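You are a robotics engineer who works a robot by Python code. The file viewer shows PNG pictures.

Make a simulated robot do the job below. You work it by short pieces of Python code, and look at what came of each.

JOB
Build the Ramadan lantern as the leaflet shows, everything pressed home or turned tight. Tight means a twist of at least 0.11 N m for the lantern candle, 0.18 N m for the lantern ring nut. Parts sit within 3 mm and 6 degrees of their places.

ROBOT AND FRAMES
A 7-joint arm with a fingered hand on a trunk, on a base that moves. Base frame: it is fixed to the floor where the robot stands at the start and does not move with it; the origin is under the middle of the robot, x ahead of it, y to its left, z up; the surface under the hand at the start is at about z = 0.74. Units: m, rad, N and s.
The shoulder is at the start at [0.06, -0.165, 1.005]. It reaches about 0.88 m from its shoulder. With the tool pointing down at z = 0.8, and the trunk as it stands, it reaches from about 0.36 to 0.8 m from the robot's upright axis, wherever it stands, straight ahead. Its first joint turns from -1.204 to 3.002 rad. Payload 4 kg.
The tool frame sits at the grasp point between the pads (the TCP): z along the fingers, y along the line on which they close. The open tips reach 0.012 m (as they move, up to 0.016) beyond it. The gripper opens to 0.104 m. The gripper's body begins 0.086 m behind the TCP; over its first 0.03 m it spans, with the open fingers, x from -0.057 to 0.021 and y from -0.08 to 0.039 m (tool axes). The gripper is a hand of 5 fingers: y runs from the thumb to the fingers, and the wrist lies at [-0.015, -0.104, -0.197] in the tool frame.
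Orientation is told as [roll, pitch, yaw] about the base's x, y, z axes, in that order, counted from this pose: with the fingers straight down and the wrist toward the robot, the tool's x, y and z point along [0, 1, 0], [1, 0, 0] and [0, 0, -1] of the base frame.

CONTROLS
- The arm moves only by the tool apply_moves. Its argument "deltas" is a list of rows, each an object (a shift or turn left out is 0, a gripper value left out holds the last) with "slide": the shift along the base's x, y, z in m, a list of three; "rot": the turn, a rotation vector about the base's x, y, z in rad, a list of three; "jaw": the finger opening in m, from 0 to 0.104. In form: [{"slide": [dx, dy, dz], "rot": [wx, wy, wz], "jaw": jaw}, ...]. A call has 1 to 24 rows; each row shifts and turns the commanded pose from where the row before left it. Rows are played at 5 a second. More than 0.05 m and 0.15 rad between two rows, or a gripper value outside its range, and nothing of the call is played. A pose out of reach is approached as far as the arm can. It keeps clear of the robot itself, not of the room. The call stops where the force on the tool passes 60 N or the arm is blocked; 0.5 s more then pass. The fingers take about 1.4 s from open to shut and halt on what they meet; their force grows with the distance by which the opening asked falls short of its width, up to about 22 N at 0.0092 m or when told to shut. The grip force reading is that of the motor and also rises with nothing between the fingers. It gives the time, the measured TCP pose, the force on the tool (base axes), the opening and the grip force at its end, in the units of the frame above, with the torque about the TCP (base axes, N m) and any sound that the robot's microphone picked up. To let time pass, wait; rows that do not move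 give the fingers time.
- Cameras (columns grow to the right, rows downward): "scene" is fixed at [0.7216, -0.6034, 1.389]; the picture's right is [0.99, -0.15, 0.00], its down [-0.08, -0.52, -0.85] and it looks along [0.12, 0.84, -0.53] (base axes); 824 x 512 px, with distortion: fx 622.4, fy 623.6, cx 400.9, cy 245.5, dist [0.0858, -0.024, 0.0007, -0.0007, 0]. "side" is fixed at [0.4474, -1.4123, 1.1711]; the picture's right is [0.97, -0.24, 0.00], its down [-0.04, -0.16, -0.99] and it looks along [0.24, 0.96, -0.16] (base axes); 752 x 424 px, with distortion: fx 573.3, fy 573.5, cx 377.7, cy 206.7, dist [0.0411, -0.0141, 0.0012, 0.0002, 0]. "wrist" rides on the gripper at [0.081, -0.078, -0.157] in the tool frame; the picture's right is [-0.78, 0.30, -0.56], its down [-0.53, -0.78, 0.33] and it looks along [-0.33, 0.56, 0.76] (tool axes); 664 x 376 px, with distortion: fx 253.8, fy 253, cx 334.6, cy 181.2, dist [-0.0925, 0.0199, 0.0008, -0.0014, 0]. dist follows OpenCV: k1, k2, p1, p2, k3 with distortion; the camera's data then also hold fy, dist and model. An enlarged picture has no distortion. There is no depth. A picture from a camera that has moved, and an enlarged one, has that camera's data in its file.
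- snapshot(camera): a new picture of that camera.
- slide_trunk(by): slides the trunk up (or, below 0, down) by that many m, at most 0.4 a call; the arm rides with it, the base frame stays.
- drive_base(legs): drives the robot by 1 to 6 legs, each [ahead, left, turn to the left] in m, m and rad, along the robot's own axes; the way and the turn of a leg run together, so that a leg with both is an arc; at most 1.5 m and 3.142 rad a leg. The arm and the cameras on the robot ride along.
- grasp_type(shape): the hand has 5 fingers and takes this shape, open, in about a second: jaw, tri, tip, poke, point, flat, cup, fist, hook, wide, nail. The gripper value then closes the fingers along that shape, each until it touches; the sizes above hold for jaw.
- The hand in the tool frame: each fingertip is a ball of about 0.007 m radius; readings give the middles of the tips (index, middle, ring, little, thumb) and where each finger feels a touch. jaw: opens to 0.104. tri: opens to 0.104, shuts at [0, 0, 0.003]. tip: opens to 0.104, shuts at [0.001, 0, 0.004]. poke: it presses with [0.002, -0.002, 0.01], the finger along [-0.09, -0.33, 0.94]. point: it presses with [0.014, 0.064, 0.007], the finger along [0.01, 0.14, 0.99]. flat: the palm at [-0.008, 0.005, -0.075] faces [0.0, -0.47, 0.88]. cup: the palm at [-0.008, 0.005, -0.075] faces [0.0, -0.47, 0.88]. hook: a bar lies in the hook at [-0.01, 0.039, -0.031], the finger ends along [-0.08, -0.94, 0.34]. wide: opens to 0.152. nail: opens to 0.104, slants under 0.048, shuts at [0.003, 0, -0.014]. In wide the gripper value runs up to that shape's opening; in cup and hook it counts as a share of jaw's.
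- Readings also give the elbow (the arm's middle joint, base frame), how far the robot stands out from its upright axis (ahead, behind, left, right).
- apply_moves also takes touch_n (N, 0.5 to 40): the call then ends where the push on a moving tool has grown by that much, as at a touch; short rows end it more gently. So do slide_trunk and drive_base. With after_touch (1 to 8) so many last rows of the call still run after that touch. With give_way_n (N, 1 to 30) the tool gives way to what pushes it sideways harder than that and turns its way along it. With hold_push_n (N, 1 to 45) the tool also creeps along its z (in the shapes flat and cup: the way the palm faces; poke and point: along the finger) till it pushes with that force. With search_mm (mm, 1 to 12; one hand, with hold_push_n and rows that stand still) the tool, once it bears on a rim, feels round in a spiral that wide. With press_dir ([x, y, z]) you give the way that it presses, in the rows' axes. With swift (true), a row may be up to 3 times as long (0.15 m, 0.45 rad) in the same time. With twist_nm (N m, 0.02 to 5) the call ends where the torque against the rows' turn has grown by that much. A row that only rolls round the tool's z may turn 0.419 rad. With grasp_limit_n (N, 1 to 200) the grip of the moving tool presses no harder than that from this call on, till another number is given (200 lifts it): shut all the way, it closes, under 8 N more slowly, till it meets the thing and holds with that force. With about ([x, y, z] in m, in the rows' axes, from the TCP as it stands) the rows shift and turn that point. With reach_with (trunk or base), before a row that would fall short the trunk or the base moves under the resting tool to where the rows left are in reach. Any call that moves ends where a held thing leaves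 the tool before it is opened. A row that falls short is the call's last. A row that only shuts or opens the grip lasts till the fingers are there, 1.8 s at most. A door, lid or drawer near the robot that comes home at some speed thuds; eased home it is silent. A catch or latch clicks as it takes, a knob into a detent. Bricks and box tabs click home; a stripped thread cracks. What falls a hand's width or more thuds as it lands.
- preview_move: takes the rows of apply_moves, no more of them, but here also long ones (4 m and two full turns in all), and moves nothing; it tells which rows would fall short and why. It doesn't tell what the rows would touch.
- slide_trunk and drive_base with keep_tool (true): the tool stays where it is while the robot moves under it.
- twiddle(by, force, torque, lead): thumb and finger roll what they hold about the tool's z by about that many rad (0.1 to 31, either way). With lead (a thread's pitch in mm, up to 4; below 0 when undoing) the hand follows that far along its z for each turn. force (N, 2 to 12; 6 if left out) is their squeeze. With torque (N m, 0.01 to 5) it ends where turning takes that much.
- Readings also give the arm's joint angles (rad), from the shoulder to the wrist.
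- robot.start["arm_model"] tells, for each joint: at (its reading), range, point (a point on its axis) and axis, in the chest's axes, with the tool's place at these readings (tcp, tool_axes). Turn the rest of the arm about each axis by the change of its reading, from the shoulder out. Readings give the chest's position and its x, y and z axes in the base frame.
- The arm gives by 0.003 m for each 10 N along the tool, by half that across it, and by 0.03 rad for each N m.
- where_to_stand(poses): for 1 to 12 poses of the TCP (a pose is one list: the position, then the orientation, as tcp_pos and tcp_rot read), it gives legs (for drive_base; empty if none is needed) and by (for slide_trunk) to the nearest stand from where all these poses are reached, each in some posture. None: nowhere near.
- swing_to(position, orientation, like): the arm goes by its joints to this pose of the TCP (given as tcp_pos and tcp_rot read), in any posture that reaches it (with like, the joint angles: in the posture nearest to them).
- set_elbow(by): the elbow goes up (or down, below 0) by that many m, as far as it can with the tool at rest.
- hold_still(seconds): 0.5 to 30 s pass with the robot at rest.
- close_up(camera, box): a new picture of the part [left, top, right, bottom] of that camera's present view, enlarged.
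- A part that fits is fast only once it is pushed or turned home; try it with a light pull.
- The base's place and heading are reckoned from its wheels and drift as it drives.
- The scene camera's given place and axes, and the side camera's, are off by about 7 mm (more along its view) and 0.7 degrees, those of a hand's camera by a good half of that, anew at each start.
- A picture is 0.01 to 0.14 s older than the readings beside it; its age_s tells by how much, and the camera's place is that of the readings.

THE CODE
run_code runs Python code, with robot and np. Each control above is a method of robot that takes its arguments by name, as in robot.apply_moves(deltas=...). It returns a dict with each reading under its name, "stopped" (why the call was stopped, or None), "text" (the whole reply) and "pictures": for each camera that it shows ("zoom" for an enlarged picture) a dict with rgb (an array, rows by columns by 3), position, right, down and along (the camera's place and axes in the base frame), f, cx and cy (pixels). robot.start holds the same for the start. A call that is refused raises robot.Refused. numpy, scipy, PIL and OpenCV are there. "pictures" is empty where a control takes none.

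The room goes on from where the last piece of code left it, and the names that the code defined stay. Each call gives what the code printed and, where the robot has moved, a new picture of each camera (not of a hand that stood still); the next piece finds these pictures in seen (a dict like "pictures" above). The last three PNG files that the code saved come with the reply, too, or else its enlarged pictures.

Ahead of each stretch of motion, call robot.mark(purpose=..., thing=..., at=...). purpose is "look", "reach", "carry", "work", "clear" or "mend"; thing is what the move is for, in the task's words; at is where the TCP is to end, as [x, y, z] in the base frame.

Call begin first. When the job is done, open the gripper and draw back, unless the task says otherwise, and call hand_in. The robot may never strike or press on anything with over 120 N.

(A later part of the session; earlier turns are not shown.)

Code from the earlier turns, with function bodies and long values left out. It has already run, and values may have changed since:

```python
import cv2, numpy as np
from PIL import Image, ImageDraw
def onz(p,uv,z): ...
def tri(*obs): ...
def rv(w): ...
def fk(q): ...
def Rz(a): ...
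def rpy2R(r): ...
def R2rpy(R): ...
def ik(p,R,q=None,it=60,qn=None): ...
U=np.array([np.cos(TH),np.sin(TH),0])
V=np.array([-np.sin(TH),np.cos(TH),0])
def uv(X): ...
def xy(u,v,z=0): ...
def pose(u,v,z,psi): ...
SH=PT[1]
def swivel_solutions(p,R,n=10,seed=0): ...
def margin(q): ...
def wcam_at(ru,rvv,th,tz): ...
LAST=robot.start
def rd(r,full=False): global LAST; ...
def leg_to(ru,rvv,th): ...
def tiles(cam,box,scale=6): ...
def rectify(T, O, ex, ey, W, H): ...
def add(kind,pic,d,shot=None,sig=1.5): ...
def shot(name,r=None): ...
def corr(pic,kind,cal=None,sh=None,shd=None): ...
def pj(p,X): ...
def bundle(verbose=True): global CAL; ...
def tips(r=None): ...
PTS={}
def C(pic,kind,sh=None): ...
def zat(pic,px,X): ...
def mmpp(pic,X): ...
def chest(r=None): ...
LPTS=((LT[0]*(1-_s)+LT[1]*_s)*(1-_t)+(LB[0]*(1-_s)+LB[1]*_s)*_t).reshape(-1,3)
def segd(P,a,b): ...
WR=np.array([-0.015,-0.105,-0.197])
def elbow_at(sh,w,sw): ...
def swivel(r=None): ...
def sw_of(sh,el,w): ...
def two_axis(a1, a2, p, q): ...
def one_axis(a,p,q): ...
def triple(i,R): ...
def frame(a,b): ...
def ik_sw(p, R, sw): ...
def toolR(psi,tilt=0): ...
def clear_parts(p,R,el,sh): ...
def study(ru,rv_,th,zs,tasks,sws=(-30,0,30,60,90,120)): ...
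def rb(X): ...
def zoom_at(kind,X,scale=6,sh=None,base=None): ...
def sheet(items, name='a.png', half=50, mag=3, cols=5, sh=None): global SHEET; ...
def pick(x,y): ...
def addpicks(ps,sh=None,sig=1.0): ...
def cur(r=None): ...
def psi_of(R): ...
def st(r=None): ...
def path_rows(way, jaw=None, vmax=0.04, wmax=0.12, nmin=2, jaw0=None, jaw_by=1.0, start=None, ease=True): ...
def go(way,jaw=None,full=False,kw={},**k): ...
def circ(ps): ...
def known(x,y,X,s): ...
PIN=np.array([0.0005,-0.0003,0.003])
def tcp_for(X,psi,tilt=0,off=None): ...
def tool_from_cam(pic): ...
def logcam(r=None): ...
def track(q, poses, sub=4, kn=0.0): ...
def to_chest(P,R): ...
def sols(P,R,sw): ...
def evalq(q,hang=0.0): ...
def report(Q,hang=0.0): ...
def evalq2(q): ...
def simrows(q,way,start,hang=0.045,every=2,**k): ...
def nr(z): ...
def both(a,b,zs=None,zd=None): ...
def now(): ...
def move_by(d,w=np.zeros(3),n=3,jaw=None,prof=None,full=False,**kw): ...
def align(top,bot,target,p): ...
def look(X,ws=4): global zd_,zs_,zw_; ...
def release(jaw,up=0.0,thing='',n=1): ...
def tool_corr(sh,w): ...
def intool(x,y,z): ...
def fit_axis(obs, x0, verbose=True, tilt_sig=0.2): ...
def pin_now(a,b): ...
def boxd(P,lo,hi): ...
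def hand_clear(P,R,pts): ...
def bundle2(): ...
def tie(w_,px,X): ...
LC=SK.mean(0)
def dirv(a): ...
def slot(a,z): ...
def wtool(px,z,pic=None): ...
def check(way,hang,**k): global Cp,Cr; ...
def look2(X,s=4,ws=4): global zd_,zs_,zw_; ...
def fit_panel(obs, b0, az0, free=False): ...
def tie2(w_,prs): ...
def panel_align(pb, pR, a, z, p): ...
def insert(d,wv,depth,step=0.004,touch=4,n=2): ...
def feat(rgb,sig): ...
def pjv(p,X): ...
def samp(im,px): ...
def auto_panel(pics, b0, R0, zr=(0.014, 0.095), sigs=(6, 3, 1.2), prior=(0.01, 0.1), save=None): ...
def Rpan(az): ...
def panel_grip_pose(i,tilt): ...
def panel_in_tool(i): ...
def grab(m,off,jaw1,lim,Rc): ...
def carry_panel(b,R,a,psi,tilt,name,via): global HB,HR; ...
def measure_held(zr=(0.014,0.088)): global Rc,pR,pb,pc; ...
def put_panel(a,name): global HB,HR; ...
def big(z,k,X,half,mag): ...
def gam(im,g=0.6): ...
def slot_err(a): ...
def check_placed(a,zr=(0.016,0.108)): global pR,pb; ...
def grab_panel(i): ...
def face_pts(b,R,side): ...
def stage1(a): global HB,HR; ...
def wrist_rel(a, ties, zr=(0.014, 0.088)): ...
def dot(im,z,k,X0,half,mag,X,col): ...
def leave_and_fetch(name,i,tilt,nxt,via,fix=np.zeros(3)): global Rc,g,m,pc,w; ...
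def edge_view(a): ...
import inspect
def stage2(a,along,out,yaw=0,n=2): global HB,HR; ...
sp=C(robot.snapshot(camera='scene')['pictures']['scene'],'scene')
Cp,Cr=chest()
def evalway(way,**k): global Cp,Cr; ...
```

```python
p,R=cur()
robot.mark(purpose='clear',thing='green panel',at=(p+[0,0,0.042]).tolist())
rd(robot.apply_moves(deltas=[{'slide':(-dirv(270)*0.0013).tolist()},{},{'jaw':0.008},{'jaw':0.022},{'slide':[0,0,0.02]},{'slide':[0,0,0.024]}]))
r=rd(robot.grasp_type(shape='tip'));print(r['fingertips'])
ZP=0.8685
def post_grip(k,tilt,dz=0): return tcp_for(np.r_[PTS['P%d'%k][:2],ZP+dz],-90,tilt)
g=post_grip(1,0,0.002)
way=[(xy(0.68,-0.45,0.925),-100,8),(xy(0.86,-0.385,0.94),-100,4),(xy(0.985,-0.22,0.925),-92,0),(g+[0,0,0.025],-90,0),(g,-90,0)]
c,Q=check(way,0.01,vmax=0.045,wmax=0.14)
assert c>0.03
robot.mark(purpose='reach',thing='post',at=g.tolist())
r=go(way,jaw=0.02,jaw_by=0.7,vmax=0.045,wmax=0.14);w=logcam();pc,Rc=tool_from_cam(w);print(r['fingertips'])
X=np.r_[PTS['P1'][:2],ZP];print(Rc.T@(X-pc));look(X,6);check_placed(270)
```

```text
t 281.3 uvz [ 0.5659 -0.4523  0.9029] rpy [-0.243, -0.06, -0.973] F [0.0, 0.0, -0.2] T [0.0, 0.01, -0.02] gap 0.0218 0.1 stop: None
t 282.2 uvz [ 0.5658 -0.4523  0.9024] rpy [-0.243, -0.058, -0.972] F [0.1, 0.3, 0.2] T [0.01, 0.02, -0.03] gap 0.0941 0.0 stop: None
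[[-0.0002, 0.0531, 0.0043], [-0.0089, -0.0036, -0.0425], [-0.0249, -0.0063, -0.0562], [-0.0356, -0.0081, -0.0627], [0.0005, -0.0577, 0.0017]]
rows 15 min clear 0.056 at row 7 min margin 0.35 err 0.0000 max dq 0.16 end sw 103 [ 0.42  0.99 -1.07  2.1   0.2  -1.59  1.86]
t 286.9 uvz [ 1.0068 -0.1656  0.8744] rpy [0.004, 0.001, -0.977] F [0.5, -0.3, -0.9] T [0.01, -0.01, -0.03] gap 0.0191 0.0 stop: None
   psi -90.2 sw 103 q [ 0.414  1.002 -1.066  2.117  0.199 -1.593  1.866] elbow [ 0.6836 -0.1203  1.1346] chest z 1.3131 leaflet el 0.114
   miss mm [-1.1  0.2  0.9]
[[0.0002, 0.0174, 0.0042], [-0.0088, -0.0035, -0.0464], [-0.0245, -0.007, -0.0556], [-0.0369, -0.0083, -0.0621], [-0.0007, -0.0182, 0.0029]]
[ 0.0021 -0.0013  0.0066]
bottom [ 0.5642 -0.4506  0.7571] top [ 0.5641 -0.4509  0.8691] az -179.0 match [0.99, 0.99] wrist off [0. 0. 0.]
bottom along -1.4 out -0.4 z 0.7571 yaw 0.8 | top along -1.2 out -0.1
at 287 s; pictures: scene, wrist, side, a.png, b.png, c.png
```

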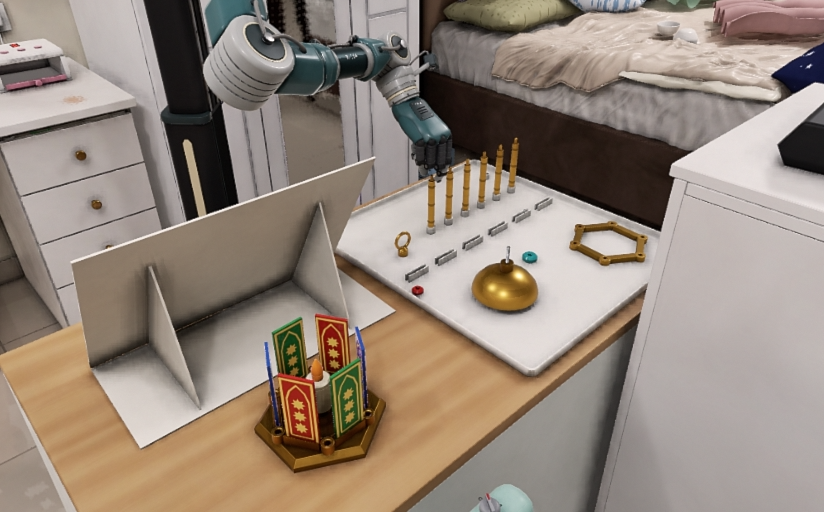

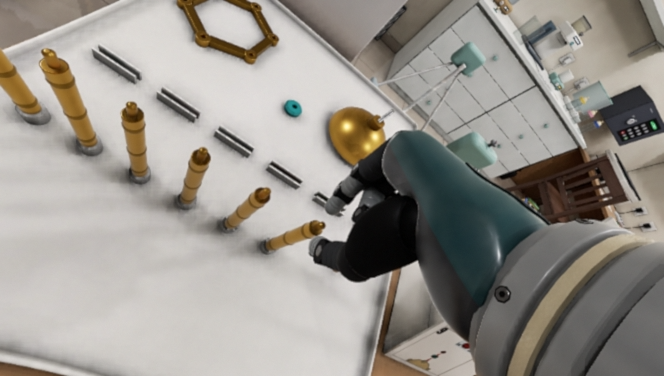

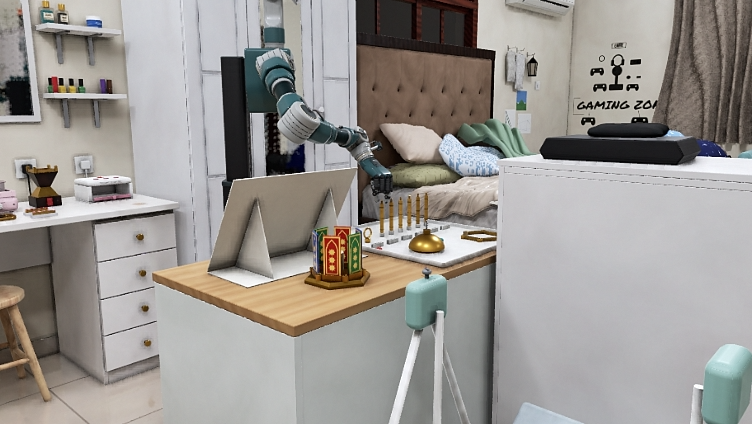

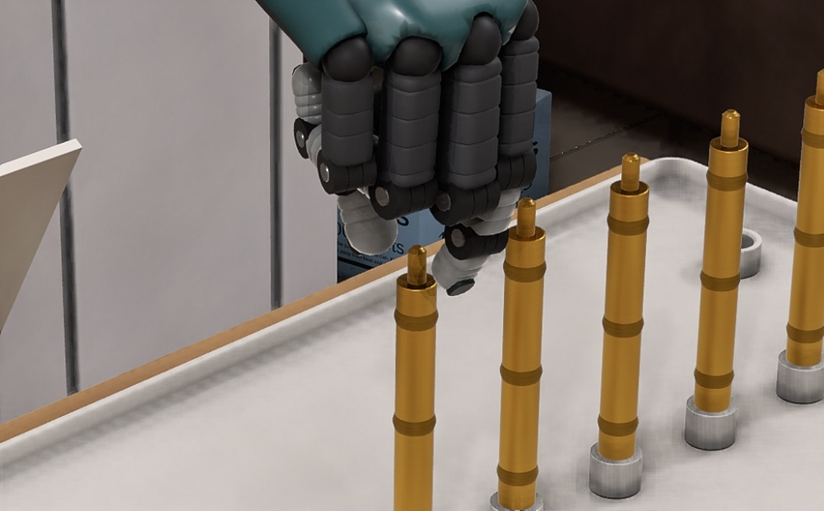

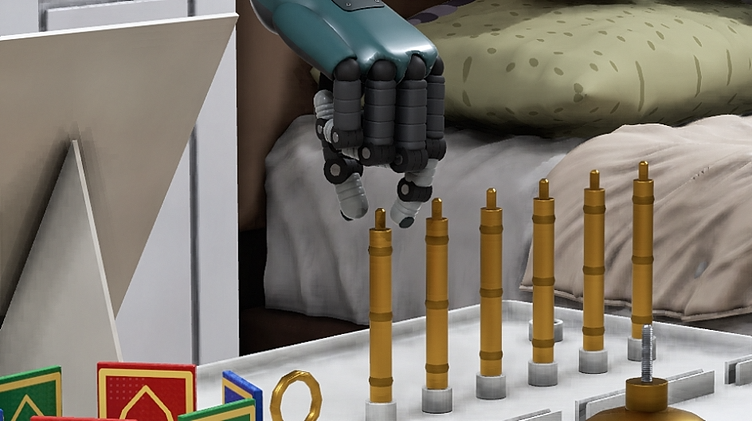

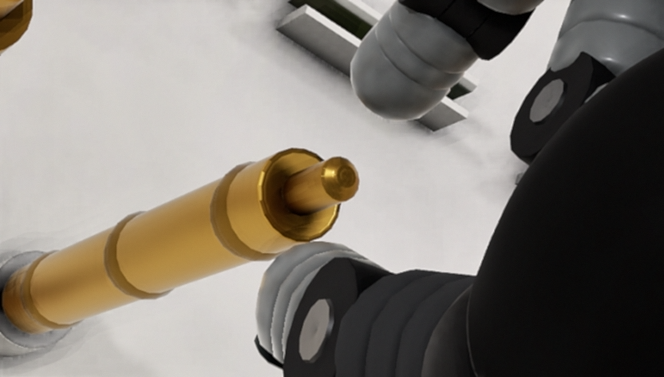

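```python
print(wtool((345,178),0.8725),wtool((300,194),0.8605))
print(both((418,247),(380,209)))
print(uv(both((418,247),(380,209))[0]), uv(both((416,283),(380,230))[0]))
# fingertip balls from the fixed cameras
for a_,b_ in[((370,231),(354,208)),((454,272),(403,214))]:
    X,e=both(a_,b_);print(uv(X),e,Rc.T@(X-pc))
print(uv(pc))
```

```text
[ 0.0028 -0.0014  0.0026] [ 0.0027 -0.0011  0.0146]
(array([0.9276, 0.4325, 0.8719]), [0.0001, 0.0001])
[ 1.0103 -0.1637  0.8719] [ 1.0089 -0.1646  0.86  ]
[ 1.0099 -0.1436  0.8707] [0.0005, 0.0005] [ 0.0035 -0.0232  0.0045]
[ 1.0059 -0.184   0.8716] [0.0002, 0.0002] [-0.0003  0.0173  0.0035]
[ 1.0063 -0.1668  0.8751]
at 287 s; pictures: none, as the robot has not moved
```

```python
robot.mark(purpose='reach',thing='post',at=(cur()[0]-[0,0,0.0035]).tolist())
m=np.array([0.0027,-0.0012,0.0146-0.0078])
r=grab(m,np.array([0.0003,-0.0003,0.0035]),0.016,12,Rc);w=logcam();pc,Rc=tool_from_cam(w);look(np.r_[PTS['P1'][:2],0.86],6)
```

```text
t 288.5 uvz [ 1.0096 -0.1642  0.8722] rpy [0.004, 0.001, -0.977] F [0.0, 0.4, 0.0] T [-0.01, -0.03, -0.01] gap 0.0018 12.3 stop: None
[0.0005, 0.0069, 0.0041] [-0.0085, -0.0042, -0.051] [-0.0013, -0.0082, 0.0027] [[-0.0004, 0.0034, 0.0045], None, None, None, [-0.001, -0.0029, 0.0036]]
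at 288 s; pictures: scene, wrist, side, a.png, b.png, c.png
```

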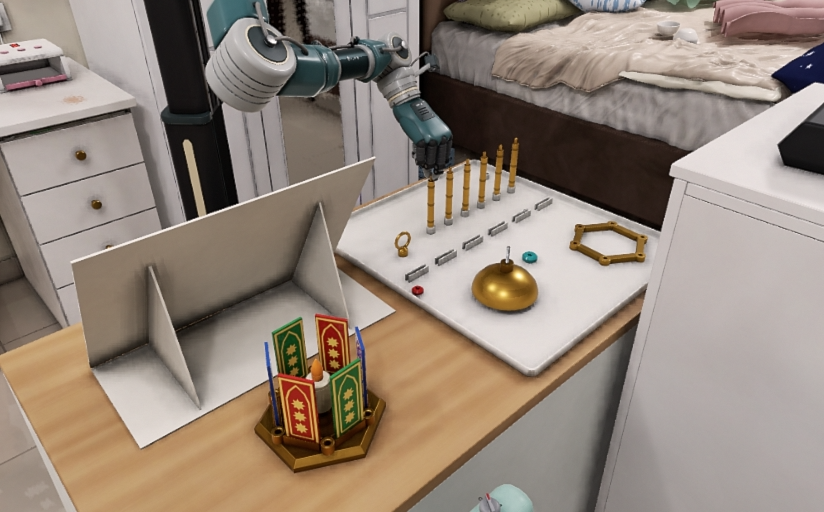

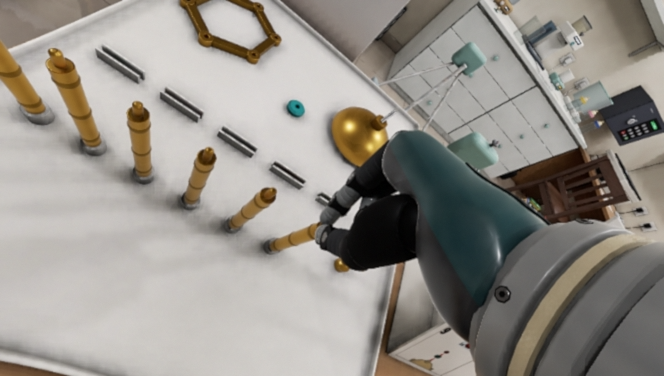

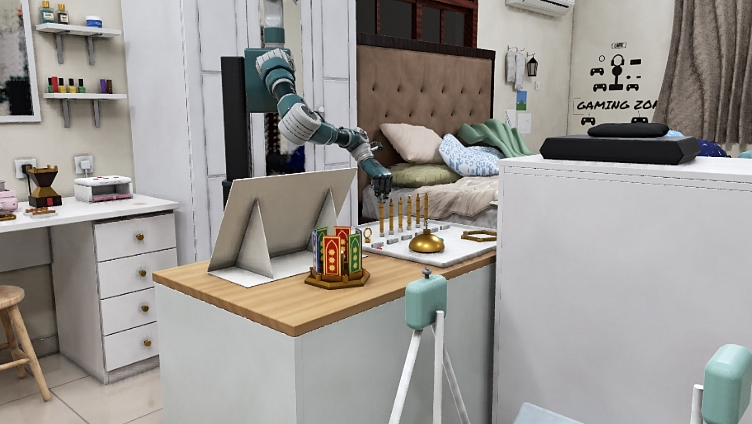

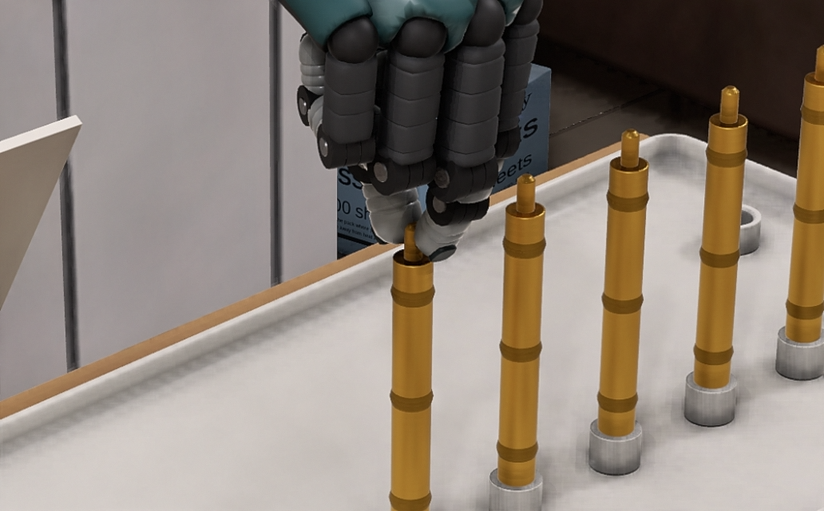

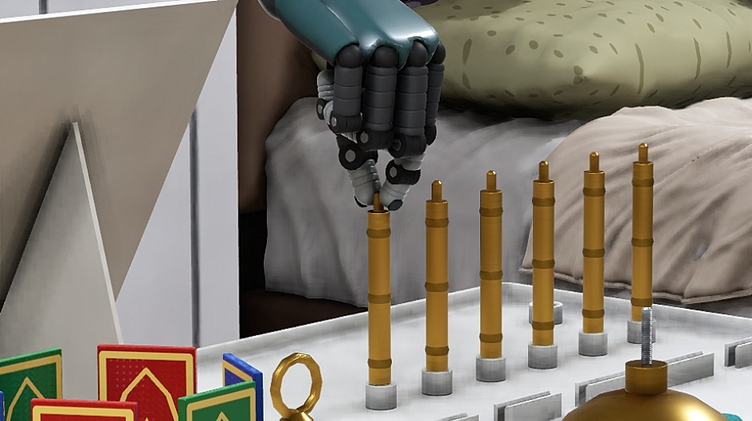

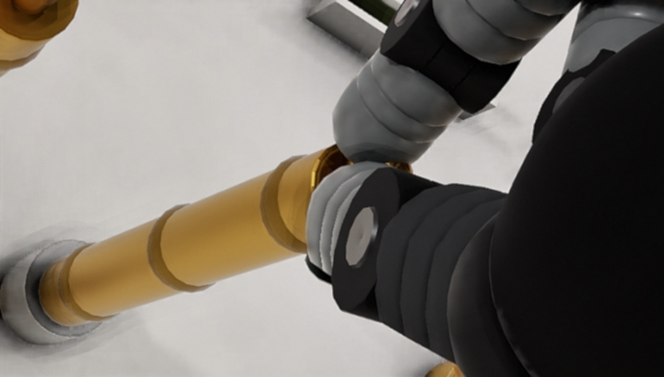

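```python
def sock(k,z,out=0): return np.r_[(PTS['K%d'%k]+dirv(60*k)*out)[:2],z]
def carry_post(k,psi,tilt,via,zb=0.783,out=0.014,tgt=None):
    p,R0=cur()
    tgt=tcp_for(sock(k,zb+0.122,out),psi,tilt) if tgt is None else tgt
    way=[(p+[0,0,0.035],-90,tilt)]+[(x,ps,tilt) for x,ps in via(tgt)]+[(tgt,psi,tilt)]
    c,Q=check(way,0.12,vmax=0.042,wmax=0.13);assert c>0.025 and min(margin(q) for q in Q)>0.08
    robot.mark(purpose='carry',thing='post',at=tcp_for(sock(k,0.881),psi,tilt).tolist())
    r=go(way,vmax=0.042,wmax=0.13);logcam();print(r.get('touch'))
carry_post(5,-145,0,lambda t:[(xy(0.96,-0.25,0.94),-100),(xy(0.84,-0.38,0.95),-122),(xy(0.69,-0.465,0.93),-140),(t+0.012*U-0.008*V+[0,0,0.005],-145)])
pc,Rc=now();look2(pc-[0,0,0.075],4,4)
```

```text
rows 16 min clear 0.061 at row 8 min margin 0.32 err 0.0000 max dq 0.11 end sw 66 [ 0.3   1.45 -0.84  1.1   0.96 -1.01  1.73]
t 291.8 uvz [ 0.6951 -0.4636  0.9294] rpy [-0.004, 0.001, -1.845] F [0.3, -0.5, 0.0] T [-0.01, 0.02, -0.02] gap 0.0003 11.7 stop: stopped in row 15: the held thing left the tool; the commanded pose is now the measured one
   psi -139.9 sw 77 q [ 0.436  1.41  -0.817  1.29   0.831 -1.211  1.763] elbow [ 0.6116 -0.1304  1.2547] chest z 1.3132 leaflet wrist 0.124
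   miss mm [92.6 -0.9 21.4]
None
at 292 s; pictures: scene, wrist, side, a.png, b.png, c.png
```

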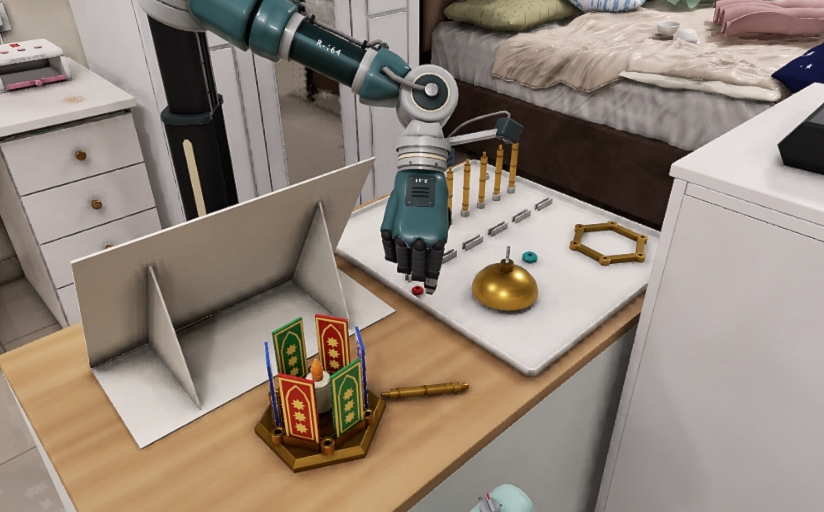

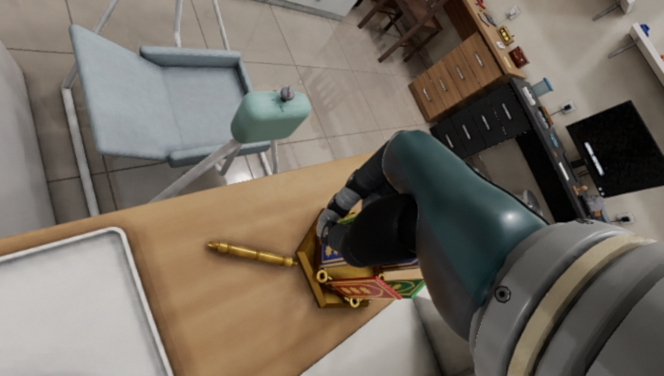

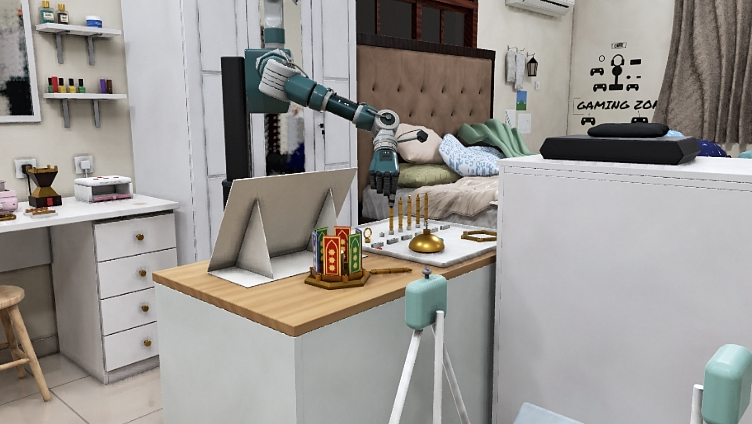

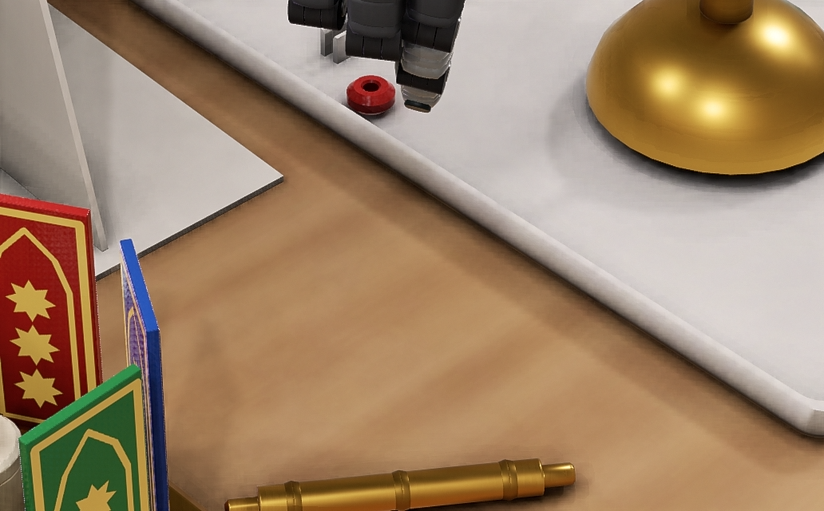

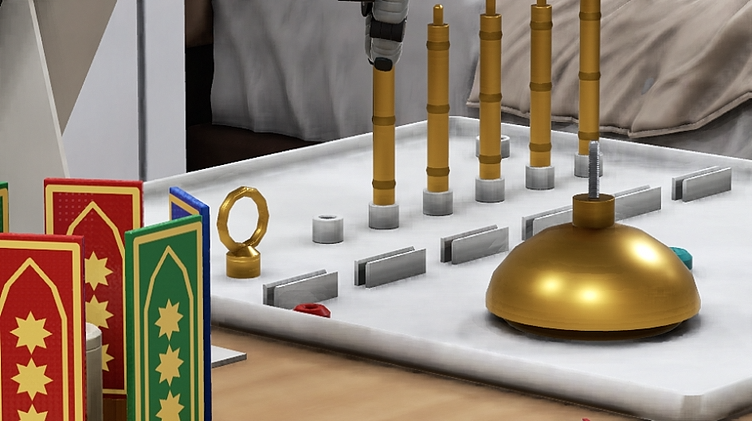

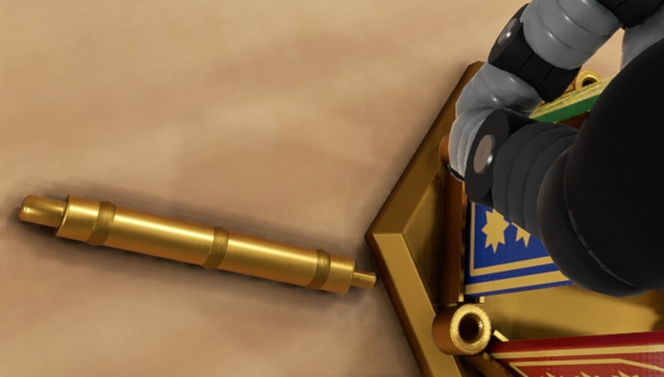

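```python
print(LAST['text'])
s1=robot.snapshot(camera='scene');Image.fromarray(s1['pictures']['scene']['rgb']).save('a.png')
X=xy(0.70,-0.45,0.747)
zs_=zoom_at('scene',X,5);zd_=zoom_at('side',X,6);zw_=zoom_at('wrist',X,4)
Image.fromarray(zs_['rgb']).save('a.png');Image.fromarray(zd_['rgb']).save('b.png');Image.fromarray(zw_['rgb']).save('c.png')
for a in(30,90,150,210,270,330): print(a);check_placed(a)
```

```text
time: 291.8
tcp_pos: [0.8355, 0.0073, 0.9294]
tcp_rot: [-0.004, 0.001, -1.845]
contact_force: [0.3, -0.5, 0.0]
torque: [-0.01, 0.02, -0.02]
finger_gap: 0.0003
finger_force: 11.7
shape: tip
fingertips: [[0.0016, 0.004, 0.003], [-0.0079, -0.0026, -0.0586], [-0.025, -0.0043, -0.0653], [-0.0372, -0.0063, -0.0704], [-0.0006, -0.0046, 0.0025]]
joint angles: [0.436, 1.41, -0.817, 1.29, 0.831, -1.211, 1.763]
elbow: [0.5791, 0.2359, 1.2547]
joints allow a turn about the tool's z of: [1.047, -0.873]
trunk travel left (down, up): [-0.806, 0.104]
robot x, y, heading: [0.5623, 0.7449, -0.174]
stands out: [0.433, 0.24, 0.24, 0.722]
chest position: [0.5656, 0.7401, 1.3132]
chest axes: [[0.9851, -0.1719, -0.0018], [0.1719, 0.9851, 0.004], [0.0011, -0.0042, 1.0]]
stopped in row 15: the held thing left the tool; the commanded pose is now the measured one
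30
bottom [ 0.6115 -0.3641  0.7574] top [ 0.6114 -0.3646  0.8694] az -59.7 match [0.96, 0.53] wrist off [0. 0. 0.]
bottom along -1.0 out -0.1 z 0.7574 yaw 0.0 | top along -0.6 out -0.3
90
bottom [ 0.5613 -0.336   0.7574] top [ 0.561  -0.3368  0.8694] az -0.4 match [0.87, 0.47] wrist off [0. 0. 0.]
bottom along -1.1 out 0.5 z 0.7574 yaw -0.7 | top along -1.3 out -0.3
150
bottom [ 0.5125 -0.3659  0.7572] top [ 0.5128 -0.3655  0.8692] az 60.5 match [0.93] wrist off [0. 0. 0.]
bottom along -0.6 out 0.2 z 0.7572 yaw 0.2 | top along -0.1 out 0.0
210
bottom [ 0.5134 -0.4234  0.7572] top [ 0.5133 -0.4237  0.8692] az 119.7 match [1.0, 0.99] wrist off [0. 0. 0.]
bottom along -0.7 out 0.1 z 0.7572 yaw -0.6 | top along -0.9 out 0.4
270
bottom [ 0.5642 -0.4506  0.7571] top [ 0.5641 -0.4509  0.8691] az -179.0 match [0.99, 0.99] wrist off [0. 0. 0.]
bottom along -1.3 out -0.4 z 0.7571 yaw 0.8 | top along -1.2 out -0.1
330
bottom [ 0.6113 -0.4272  0.7648] top [ 0.5887 -0.4454  0.873 ] az -124.7 match [0.4] wrist off [0. 0. 0.]
bottom along 4.8 out 1.6 z 0.7648 yaw -5.0 | top along 31.9 out -9.0
at 292 s; pictures: a.png, b.png, c.png
```

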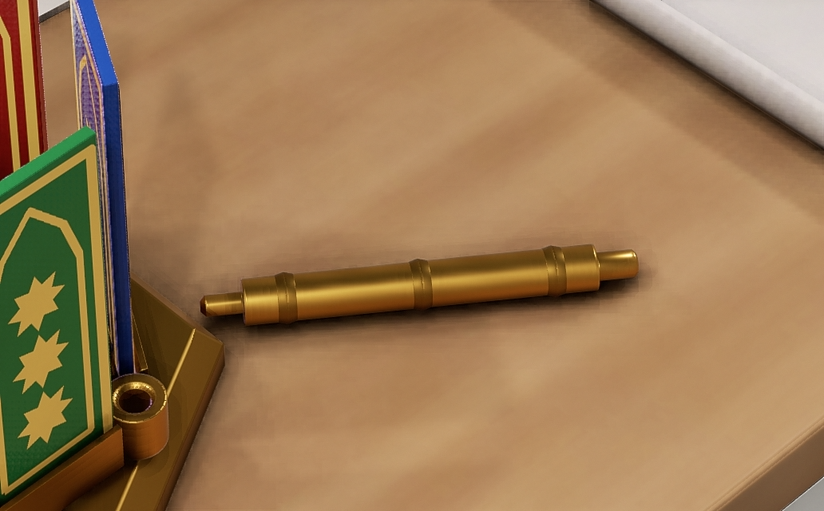

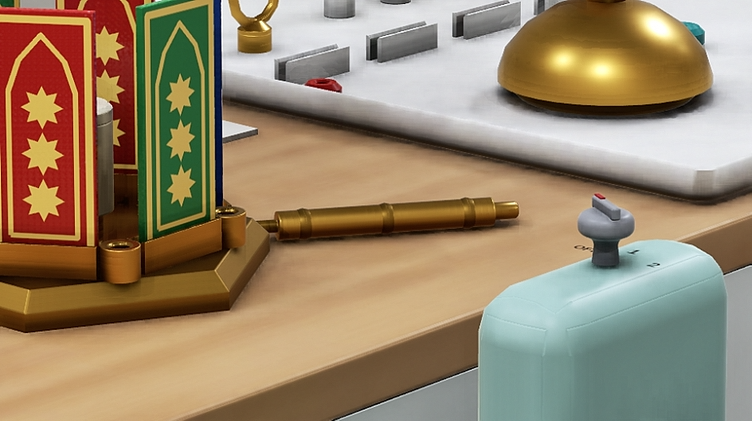

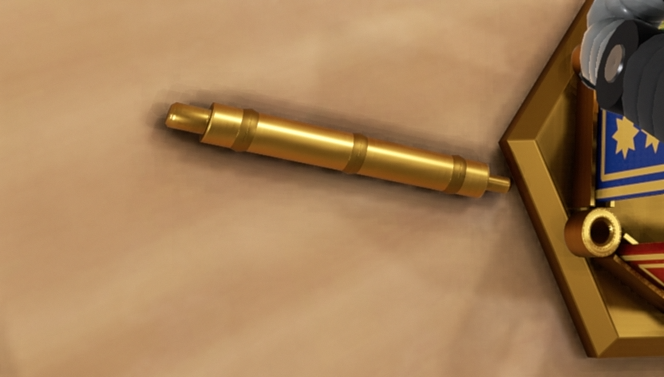

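```python
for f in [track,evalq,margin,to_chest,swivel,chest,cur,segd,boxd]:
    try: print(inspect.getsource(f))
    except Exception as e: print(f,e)
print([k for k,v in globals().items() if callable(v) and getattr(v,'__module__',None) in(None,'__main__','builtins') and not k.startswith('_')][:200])
print(robot.start['arm_model']['range'])
S_=C(zs_,'scene');D_=C(zd_,'side');W_=C(zw_,'wrist')
for nm,a_,b_,c_ in[('top tip',(201,306),None,(510,185)),('top sh',(244,302),(277,225),(487,180)),('mid',(421,284),(388,217),(357,154)),('bot sh',(597,267),(494,211),(210,121)),('bot tip',(636,263),(519,209),(168,114))]:
    obs=[(S_,a_)]+([(D_,b_)] if b_ else [])+[(W_,c_)]
    X,e=tri(*obs);print(nm,uv(X),e,uv(onz(S_,a_,0.7475)))
z=zoom_at('scene',np.r_[PTS['P1'][:2],0.76],6);Image.fromarray(gam(big(z,'scene',np.r_[PTS['P1'][:2],0.76],60,6))).save('a.png')
```

```text
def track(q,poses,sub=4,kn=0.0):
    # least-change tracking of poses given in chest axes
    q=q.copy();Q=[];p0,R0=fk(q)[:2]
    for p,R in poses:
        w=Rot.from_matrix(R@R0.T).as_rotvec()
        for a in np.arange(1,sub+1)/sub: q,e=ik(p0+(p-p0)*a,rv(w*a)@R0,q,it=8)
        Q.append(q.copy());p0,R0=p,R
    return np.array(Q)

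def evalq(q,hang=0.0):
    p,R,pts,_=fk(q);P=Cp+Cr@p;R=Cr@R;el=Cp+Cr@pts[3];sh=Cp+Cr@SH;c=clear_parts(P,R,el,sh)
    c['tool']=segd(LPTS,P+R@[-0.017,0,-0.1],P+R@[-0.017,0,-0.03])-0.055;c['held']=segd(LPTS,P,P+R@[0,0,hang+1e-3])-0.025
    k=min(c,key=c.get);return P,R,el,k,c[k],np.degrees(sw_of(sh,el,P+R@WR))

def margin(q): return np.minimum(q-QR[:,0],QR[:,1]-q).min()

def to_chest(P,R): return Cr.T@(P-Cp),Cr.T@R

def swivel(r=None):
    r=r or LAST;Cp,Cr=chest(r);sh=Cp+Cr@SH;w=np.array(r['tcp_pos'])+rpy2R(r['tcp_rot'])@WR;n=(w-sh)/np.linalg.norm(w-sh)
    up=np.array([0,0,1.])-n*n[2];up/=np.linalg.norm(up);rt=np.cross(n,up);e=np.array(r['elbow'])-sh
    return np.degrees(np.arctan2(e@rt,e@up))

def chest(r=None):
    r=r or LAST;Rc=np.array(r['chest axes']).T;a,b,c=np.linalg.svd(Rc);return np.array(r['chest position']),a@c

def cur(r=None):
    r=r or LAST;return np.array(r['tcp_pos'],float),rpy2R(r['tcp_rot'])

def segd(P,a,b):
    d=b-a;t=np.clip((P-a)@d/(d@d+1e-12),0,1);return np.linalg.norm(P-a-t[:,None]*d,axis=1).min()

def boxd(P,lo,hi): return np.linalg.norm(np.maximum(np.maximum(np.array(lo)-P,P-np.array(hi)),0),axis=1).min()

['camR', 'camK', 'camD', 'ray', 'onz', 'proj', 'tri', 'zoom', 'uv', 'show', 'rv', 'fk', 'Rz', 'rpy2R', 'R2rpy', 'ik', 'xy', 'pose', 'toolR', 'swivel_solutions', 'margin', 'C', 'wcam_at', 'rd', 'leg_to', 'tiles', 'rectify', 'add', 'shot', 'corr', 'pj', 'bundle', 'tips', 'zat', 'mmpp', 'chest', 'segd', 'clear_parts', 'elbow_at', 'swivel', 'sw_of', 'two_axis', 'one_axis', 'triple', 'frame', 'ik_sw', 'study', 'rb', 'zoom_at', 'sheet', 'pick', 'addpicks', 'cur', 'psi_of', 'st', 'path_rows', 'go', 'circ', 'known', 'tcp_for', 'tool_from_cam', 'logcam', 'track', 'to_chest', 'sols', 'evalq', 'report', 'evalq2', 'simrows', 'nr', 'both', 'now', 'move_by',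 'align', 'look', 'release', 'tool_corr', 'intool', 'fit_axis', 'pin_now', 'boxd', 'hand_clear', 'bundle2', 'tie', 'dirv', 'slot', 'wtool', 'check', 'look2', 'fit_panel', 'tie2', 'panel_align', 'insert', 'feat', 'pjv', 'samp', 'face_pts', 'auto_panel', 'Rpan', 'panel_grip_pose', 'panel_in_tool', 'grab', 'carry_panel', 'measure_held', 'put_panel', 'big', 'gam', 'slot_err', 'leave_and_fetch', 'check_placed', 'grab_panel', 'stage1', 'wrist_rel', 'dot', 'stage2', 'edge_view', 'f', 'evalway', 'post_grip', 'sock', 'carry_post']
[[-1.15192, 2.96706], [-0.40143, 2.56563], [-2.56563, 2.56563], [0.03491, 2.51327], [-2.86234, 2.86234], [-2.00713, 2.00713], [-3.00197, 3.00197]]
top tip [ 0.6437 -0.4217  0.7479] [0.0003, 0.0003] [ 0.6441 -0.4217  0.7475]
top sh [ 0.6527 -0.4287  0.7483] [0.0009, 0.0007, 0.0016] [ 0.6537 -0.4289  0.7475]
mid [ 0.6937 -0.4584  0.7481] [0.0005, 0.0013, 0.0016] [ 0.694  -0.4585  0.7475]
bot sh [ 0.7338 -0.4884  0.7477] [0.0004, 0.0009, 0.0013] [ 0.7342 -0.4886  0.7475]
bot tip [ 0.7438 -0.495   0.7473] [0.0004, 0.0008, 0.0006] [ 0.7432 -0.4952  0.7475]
at 292 s; pictures: a.png
```

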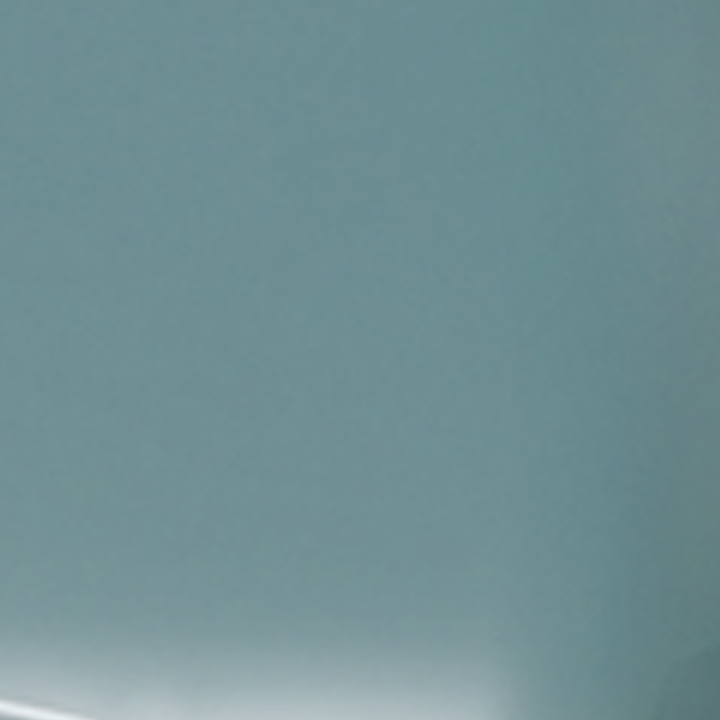

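```python
print(SH,WR,uv(Cp+Cr@SH))
X=np.r_[PTS['P1'][:2],0.76];z=zoom_at('side',X,6);Image.fromarray(gam(big(z,'side',X,40,8))).save('a.png')
```

```text
[ 0.0568 -0.1633  0.0004] [-0.015 -0.105 -0.197] [0.8119 0.1385 1.3129]
at 292 s; pictures: a.png
```

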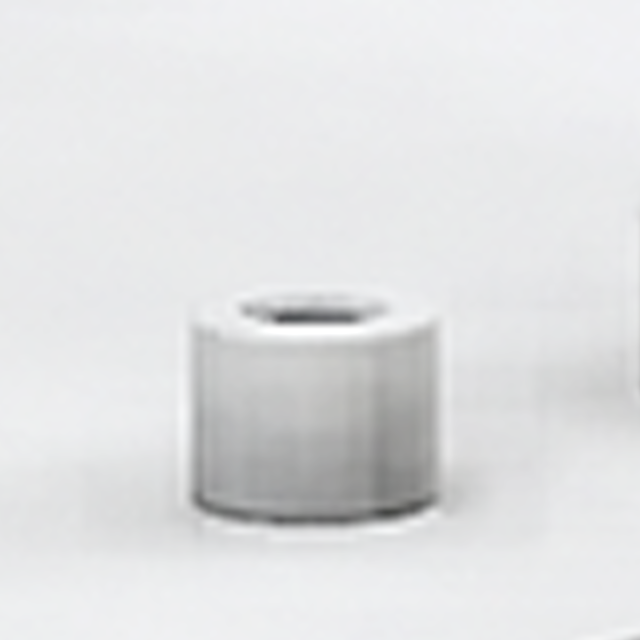

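```python
PS0=xy(0.6534,-0.4288,0.7477);PD=xy(0.7340,-0.4885,0.7477)-PS0;print(np.linalg.norm(PD));PD/=np.linalg.norm(PD);PAZ=np.degrees(np.arctan2(PD@V,PD@U));print(PAZ)
Cp0,Cr=chest()
def best(P,R,dz,sws=range(-40,181,10),shift=np.zeros(3)):
    global Cp
    Cp=Cp0+[0,0,dz]+shift;out=[]
    for sw in sws:
        for q in sols(P,R,sw):
            e=evalq(q);c=clear_parts(e[0],e[1],e[2],Cp+Cr@SH);k=min(c,key=c.get);out.append((c[k],k,sw,margin(q),q))
    Cp=Cp0
    return out
for s in(0.007,0.05,0.09):
  for t in(0,20,35,50):
    R=toolR(PAZ-90,t);P=PS0+PD*s-R@PIN;line=''
    for dz in(0.05,0,-0.05,-0.1,-0.2):
        o=[x for x in best(P,R,dz) if x[3]>0.1];d=np.linalg.norm(P+R@WR-(Cp0+[0,0,dz]+Cr@SH))
        if o: b=max(o,key=lambda x:x[0]);line+=' | dz%.2f d%.3f cl %.3f %s sw%d'%(dz,d,b[0],b[1],b[2])
    print('s',s,'t',t,line)
```

```text
0.10030179460009678
-36.52715529638109
s 0.007 t 0  | dz0.05 d0.641 cl 0.007 fore sw10 | dz0.00 d0.609 cl 0.013 fore sw20 | dz-0.05 d0.581 cl 0.011 fore sw30 | dz-0.10 d0.555 cl -0.003 fore sw50 | dz-0.20 d0.515 cl 0.015 fore sw-10
s 0.007 t 20  | dz0.00 d0.640 cl 0.022 fore sw20 | dz-0.05 d0.612 cl 0.026 fore sw30 | dz-0.10 d0.587 cl 0.022 fore sw40 | dz-0.20 d0.548 cl 0.029 fore sw10
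s 0.007 t 35  | dz-0.05 d0.645 cl 0.003 fore sw20 | dz-0.10 d0.620 cl 0.005 fore sw40 | dz-0.20 d0.580 cl 0.035 fore sw-40
s 0.007 t 50  | dz-0.10 d0.658 cl -0.013 fore sw180 | dz-0.20 d0.615 cl -0.018 fore sw180
s 0.05 t 0  | dz0.05 d0.655 cl 0.010 fore sw10 | dz0.00 d0.625 cl 0.024 fore sw20 | dz-0.05 d0.597 cl 0.025 fore sw30 | dz-0.10 d0.572 cl 0.019 fore sw40 | dz-0.20 d0.533 cl 0.027 fore sw0
s 0.05 t 20  | dz0.00 d0.659 cl 0.004 fore sw20 | dz-0.05 d0.632 cl 0.024 fore sw30 | dz-0.10 d0.608 cl 0.022 fore sw40 | dz-0.20 d0.571 cl 0.043 fore sw-40
s 0.05 t 35  | dz-0.10 d0.643 cl 0.006 fore sw30 | dz-0.20 d0.605 cl 0.052 fore sw-40
s 0.05 t 50  | dz-0.20 d0.641 cl 0.002 fore sw180
s 0.09 t 0  | dz0.00 d0.642 cl 0.028 fore sw20 | dz-0.05 d0.615 cl 0.034 fore sw30 | dz-0.10 d0.590 cl 0.028 fore sw40 | dz-0.20 d0.553 cl 0.034 fore sw-40
s 0.09 t 20  | dz-0.05 d0.653 cl 0.015 fore sw30 | dz-0.10 d0.630 cl 0.020 fore sw40 | dz-0.20 d0.593 cl 0.057 fore sw-40
s 0.09 t 35  | dz-0.20 d0.629 cl 0.002 fore sw180
s 0.09 t 50
at 292 s; pictures: none, as the robot has not moved
```

```python
LAN=[]
for a in range(30,360,60):
    for s in np.linspace(-0.0225,0.0225,7):
        for z in np.linspace(0.77,0.87,14): LAN.append(slot(a,z)+dirv(a-90)*s+dirv(a)*0.002)
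for k in range(6):
    for b in range(0,360,45): LAN.append(sock(k,0.771)+dirv(b)*0.009)
for a in range(30,360,60):
    for f_ in np.linspace(0,1,12): LAN.append(np.r_[LC[:2],0.750]+0.0915*(dirv(a)*(1-f_)+dirv(a+60)*f_))
LAN=np.array(LAN)
def hand_clear2(P,R,pts):
    X=(pts-P)@R
    return min(boxd(X,[-0.058,-0.015,-0.086],[0.0,0.045,-0.026]),boxd(X,[-0.012,-0.055,-0.086],[0.024,0.045,-0.01]),boxd(X,[-0.008,-0.03,-0.02],[0.008,0.03,0.011]),boxd(X,[-0.057,-0.08,-0.129],[0.024,0.039,-0.086]))
for s in(0.012,0.018,0.024):
  for t in(10,15,20,25,30):
    R=toolR(PAZ-90,t)@rv(np.array([np.radians(0),0,0]));P=PS0+PD*s-R@PIN;line=''
    for dz in(0,-0.03,-0.06,-0.09):
        o=[x for x in best(P,R,dz,range(10,61,5)) if x[3]>0.08];d=np.linalg.norm(P+R@WR-(Cp0+[0,0,dz]+Cr@SH))
        if o: b=max(o,key=lambda x:x[0]);line+=' | dz%.2f d%.3f cl %.3f sw%d mg %.2f'%(dz,d,b[0],b[2],b[3])
    print('s',s,'t',t,'lantern %.3f'%hand_clear2(P,R,LAN),line)
R=toolR(PAZ-90,20);P=PS0+PD*0.018-R@PIN
for x in best(P,R,-0.05,range(-40,91,10)): print(round(x[0],3),x[1],x[2],round(x[3],2),x[4].round(2))
```

```text
s 0.012 t 10 lantern 0.000  | dz0.00 d0.624 cl 0.023 sw20 mg 0.15 | dz-0.03 d0.607 cl 0.025 sw25 mg 0.12 | dz-0.06 d0.591 cl 0.024 sw30 mg 0.08 | dz-0.09 d0.576 cl 0.018 sw40 mg 0.19
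s 0.012 t 15 lantern 0.000  | dz0.00 d0.632 cl 0.024 sw20 mg 0.17 | dz-0.03 d0.615 cl 0.027 sw25 mg 0.14 | dz-0.06 d0.599 cl 0.027 sw30 mg 0.11 | dz-0.09 d0.584 cl 0.021 sw40 mg 0.23
s 0.012 t 20 lantern 0.001  | dz0.00 d0.642 cl 0.023 sw15 mg 0.09 | dz-0.03 d0.625 cl 0.027 sw25 mg 0.16 | dz-0.06 d0.609 cl 0.028 sw30 mg 0.14 | dz-0.09 d0.594 cl 0.026 sw35 mg 0.12
s 0.012 t 25 lantern 0.004  | dz0.00 d0.652 cl 0.012 sw15 mg 0.13 | dz-0.03 d0.635 cl 0.022 sw20 mg 0.09 | dz-0.06 d0.619 cl 0.023 sw30 mg 0.18 | dz-0.09 d0.605 cl 0.021 sw35 mg 0.16
s 0.012 t 30 lantern 0.006  | dz-0.03 d0.647 cl 0.009 sw20 mg 0.14 | dz-0.06 d0.631 cl 0.016 sw25 mg 0.11 | dz-0.09 d0.616 cl 0.017 sw30 mg 0.09
s 0.018 t 10 lantern 0.000  | dz0.00 d0.626 cl 0.024 sw20 mg 0.15 | dz-0.03 d0.609 cl 0.026 sw25 mg 0.12 | dz-0.06 d0.593 cl 0.026 sw30 mg 0.09 | dz-0.09 d0.578 cl 0.020 sw40 mg 0.20
s 0.018 t 15 lantern 0.002  | dz0.00 d0.635 cl 0.025 sw20 mg 0.17 | dz-0.03 d0.618 cl 0.028 sw25 mg 0.14 | dz-0.06 d0.602 cl 0.028 sw30 mg 0.11 | dz-0.09 d0.587 cl 0.023 sw40 mg 0.23
s 0.018 t 20 lantern 0.006  | dz0.00 d0.644 cl 0.023 sw15 mg 0.09 | dz-0.03 d0.628 cl 0.028 sw25 mg 0.17 | dz-0.06 d0.612 cl 0.029 sw30 mg 0.15 | dz-0.09 d0.597 cl 0.027 sw35 mg 0.12
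s 0.018 t 25 lantern 0.010  | dz0.00 d0.655 cl 0.008 sw15 mg 0.14 | dz-0.03 d0.638 cl 0.021 sw20 mg 0.10 | dz-0.06 d0.622 cl 0.022 sw30 mg 0.18 | dz-0.09 d0.608 cl 0.021 sw35 mg 0.17
s 0.018 t 30 lantern 0.011  | dz-0.03 d0.650 cl 0.006 sw20 mg 0.15 | dz-0.06 d0.634 cl 0.015 sw25 mg 0.12 | dz-0.09 d0.619 cl 0.017 sw30 mg 0.10
s 0.024 t 10 lantern 0.004  | dz0.00 d0.629 cl 0.025 sw20 mg 0.15 | dz-0.03 d0.612 cl 0.028 sw25 mg 0.13 | dz-0.06 d0.596 cl 0.027 sw30 mg 0.09 | dz-0.09 d0.581 cl 0.021 sw40 mg 0.20
s 0.024 t 15 lantern 0.008  | dz0.00 d0.637 cl 0.025 sw20 mg 0.17 | dz-0.03 d0.620 cl 0.029 sw25 mg 0.14 | dz-0.06 d0.605 cl 0.030 sw30 mg 0.12 | dz-0.09 d0.590 cl 0.028 sw35 mg 0.09
s 0.024 t 20 lantern 0.011  | dz0.00 d0.647 cl 0.022 sw15 mg 0.10 | dz-0.03 d0.630 cl 0.028 sw25 mg 0.17 | dz-0.06 d0.614 cl 0.029 sw30 mg 0.15 | dz-0.09 d0.600 cl 0.027 sw35 mg 0.13
s 0.024 t 25 lantern 0.016  | dz0.00 d0.658 cl 0.003 sw15 mg 0.16 | dz-0.03 d0.641 cl 0.019 sw20 mg 0.10 | dz-0.06 d0.625 cl 0.022 sw30 mg 0.19 | dz-0.09 d0.610 cl 0.021 sw35 mg 0.18
s 0.024 t 30 lantern 0.016  | dz-0.03 d0.652 cl 0.003 sw20 mg 0.16 | dz-0.06 d0.637 cl 0.014 sw25 mg 0.13 | dz-0.09 d0.622 cl 0.017 sw30 mg 0.11
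0.028 fore 30 0.19 [ 1.2   1.05 -2.37  0.86  1.3  -0.82  1.63]
0.028 fore 30 0.19 [ 1.2   1.05 -2.37  0.86 -1.84  0.82 -1.51]
0.023 fore 40 0.46 [ 1.09  1.09 -2.11  0.86  1.16 -0.89  1.6 ]
0.023 fore 40 0.46 [ 1.09  1.09 -2.11  0.86 -1.98  0.89 -1.54]
0.015 fore 50 0.74 [ 0.94  1.12 -1.82  0.86  1.03 -0.96  1.56]
0.015 fore 50 0.74 [ 0.94  1.12 -1.82  0.86 -2.11  0.96 -1.58]
0.006 fore 60 0.82 [ 0.78  1.13 -1.51  0.86  0.9  -1.02  1.51]
0.006 fore 60 0.62 [ 0.78  1.13 -1.51  0.86 -2.24  1.02 -1.64]
-0.004 fore 70 0.82 [ 0.62  1.11 -1.21  0.86  0.77 -1.07  1.45]
-0.004 fore 70 0.49 [ 0.62  1.11 -1.21  0.86 -2.37  1.07 -1.69]
-0.014 fore 80 0.82 [ 0.49  1.08 -0.93  0.86  0.64 -1.12  1.38]
-0.014 fore 80 0.36 [ 0.49  1.08 -0.93  0.86 -2.5   1.12 -1.76]
-0.023 fore 90 0.82 [ 0.39  1.03 -0.68  0.86  0.51 -1.16  1.32]
-0.023 fore 90 0.23 [ 0.39  1.03 -0.68  0.86 -2.63  1.16 -1.83]
at 292 s; pictures: none, as the robot has not moved
```

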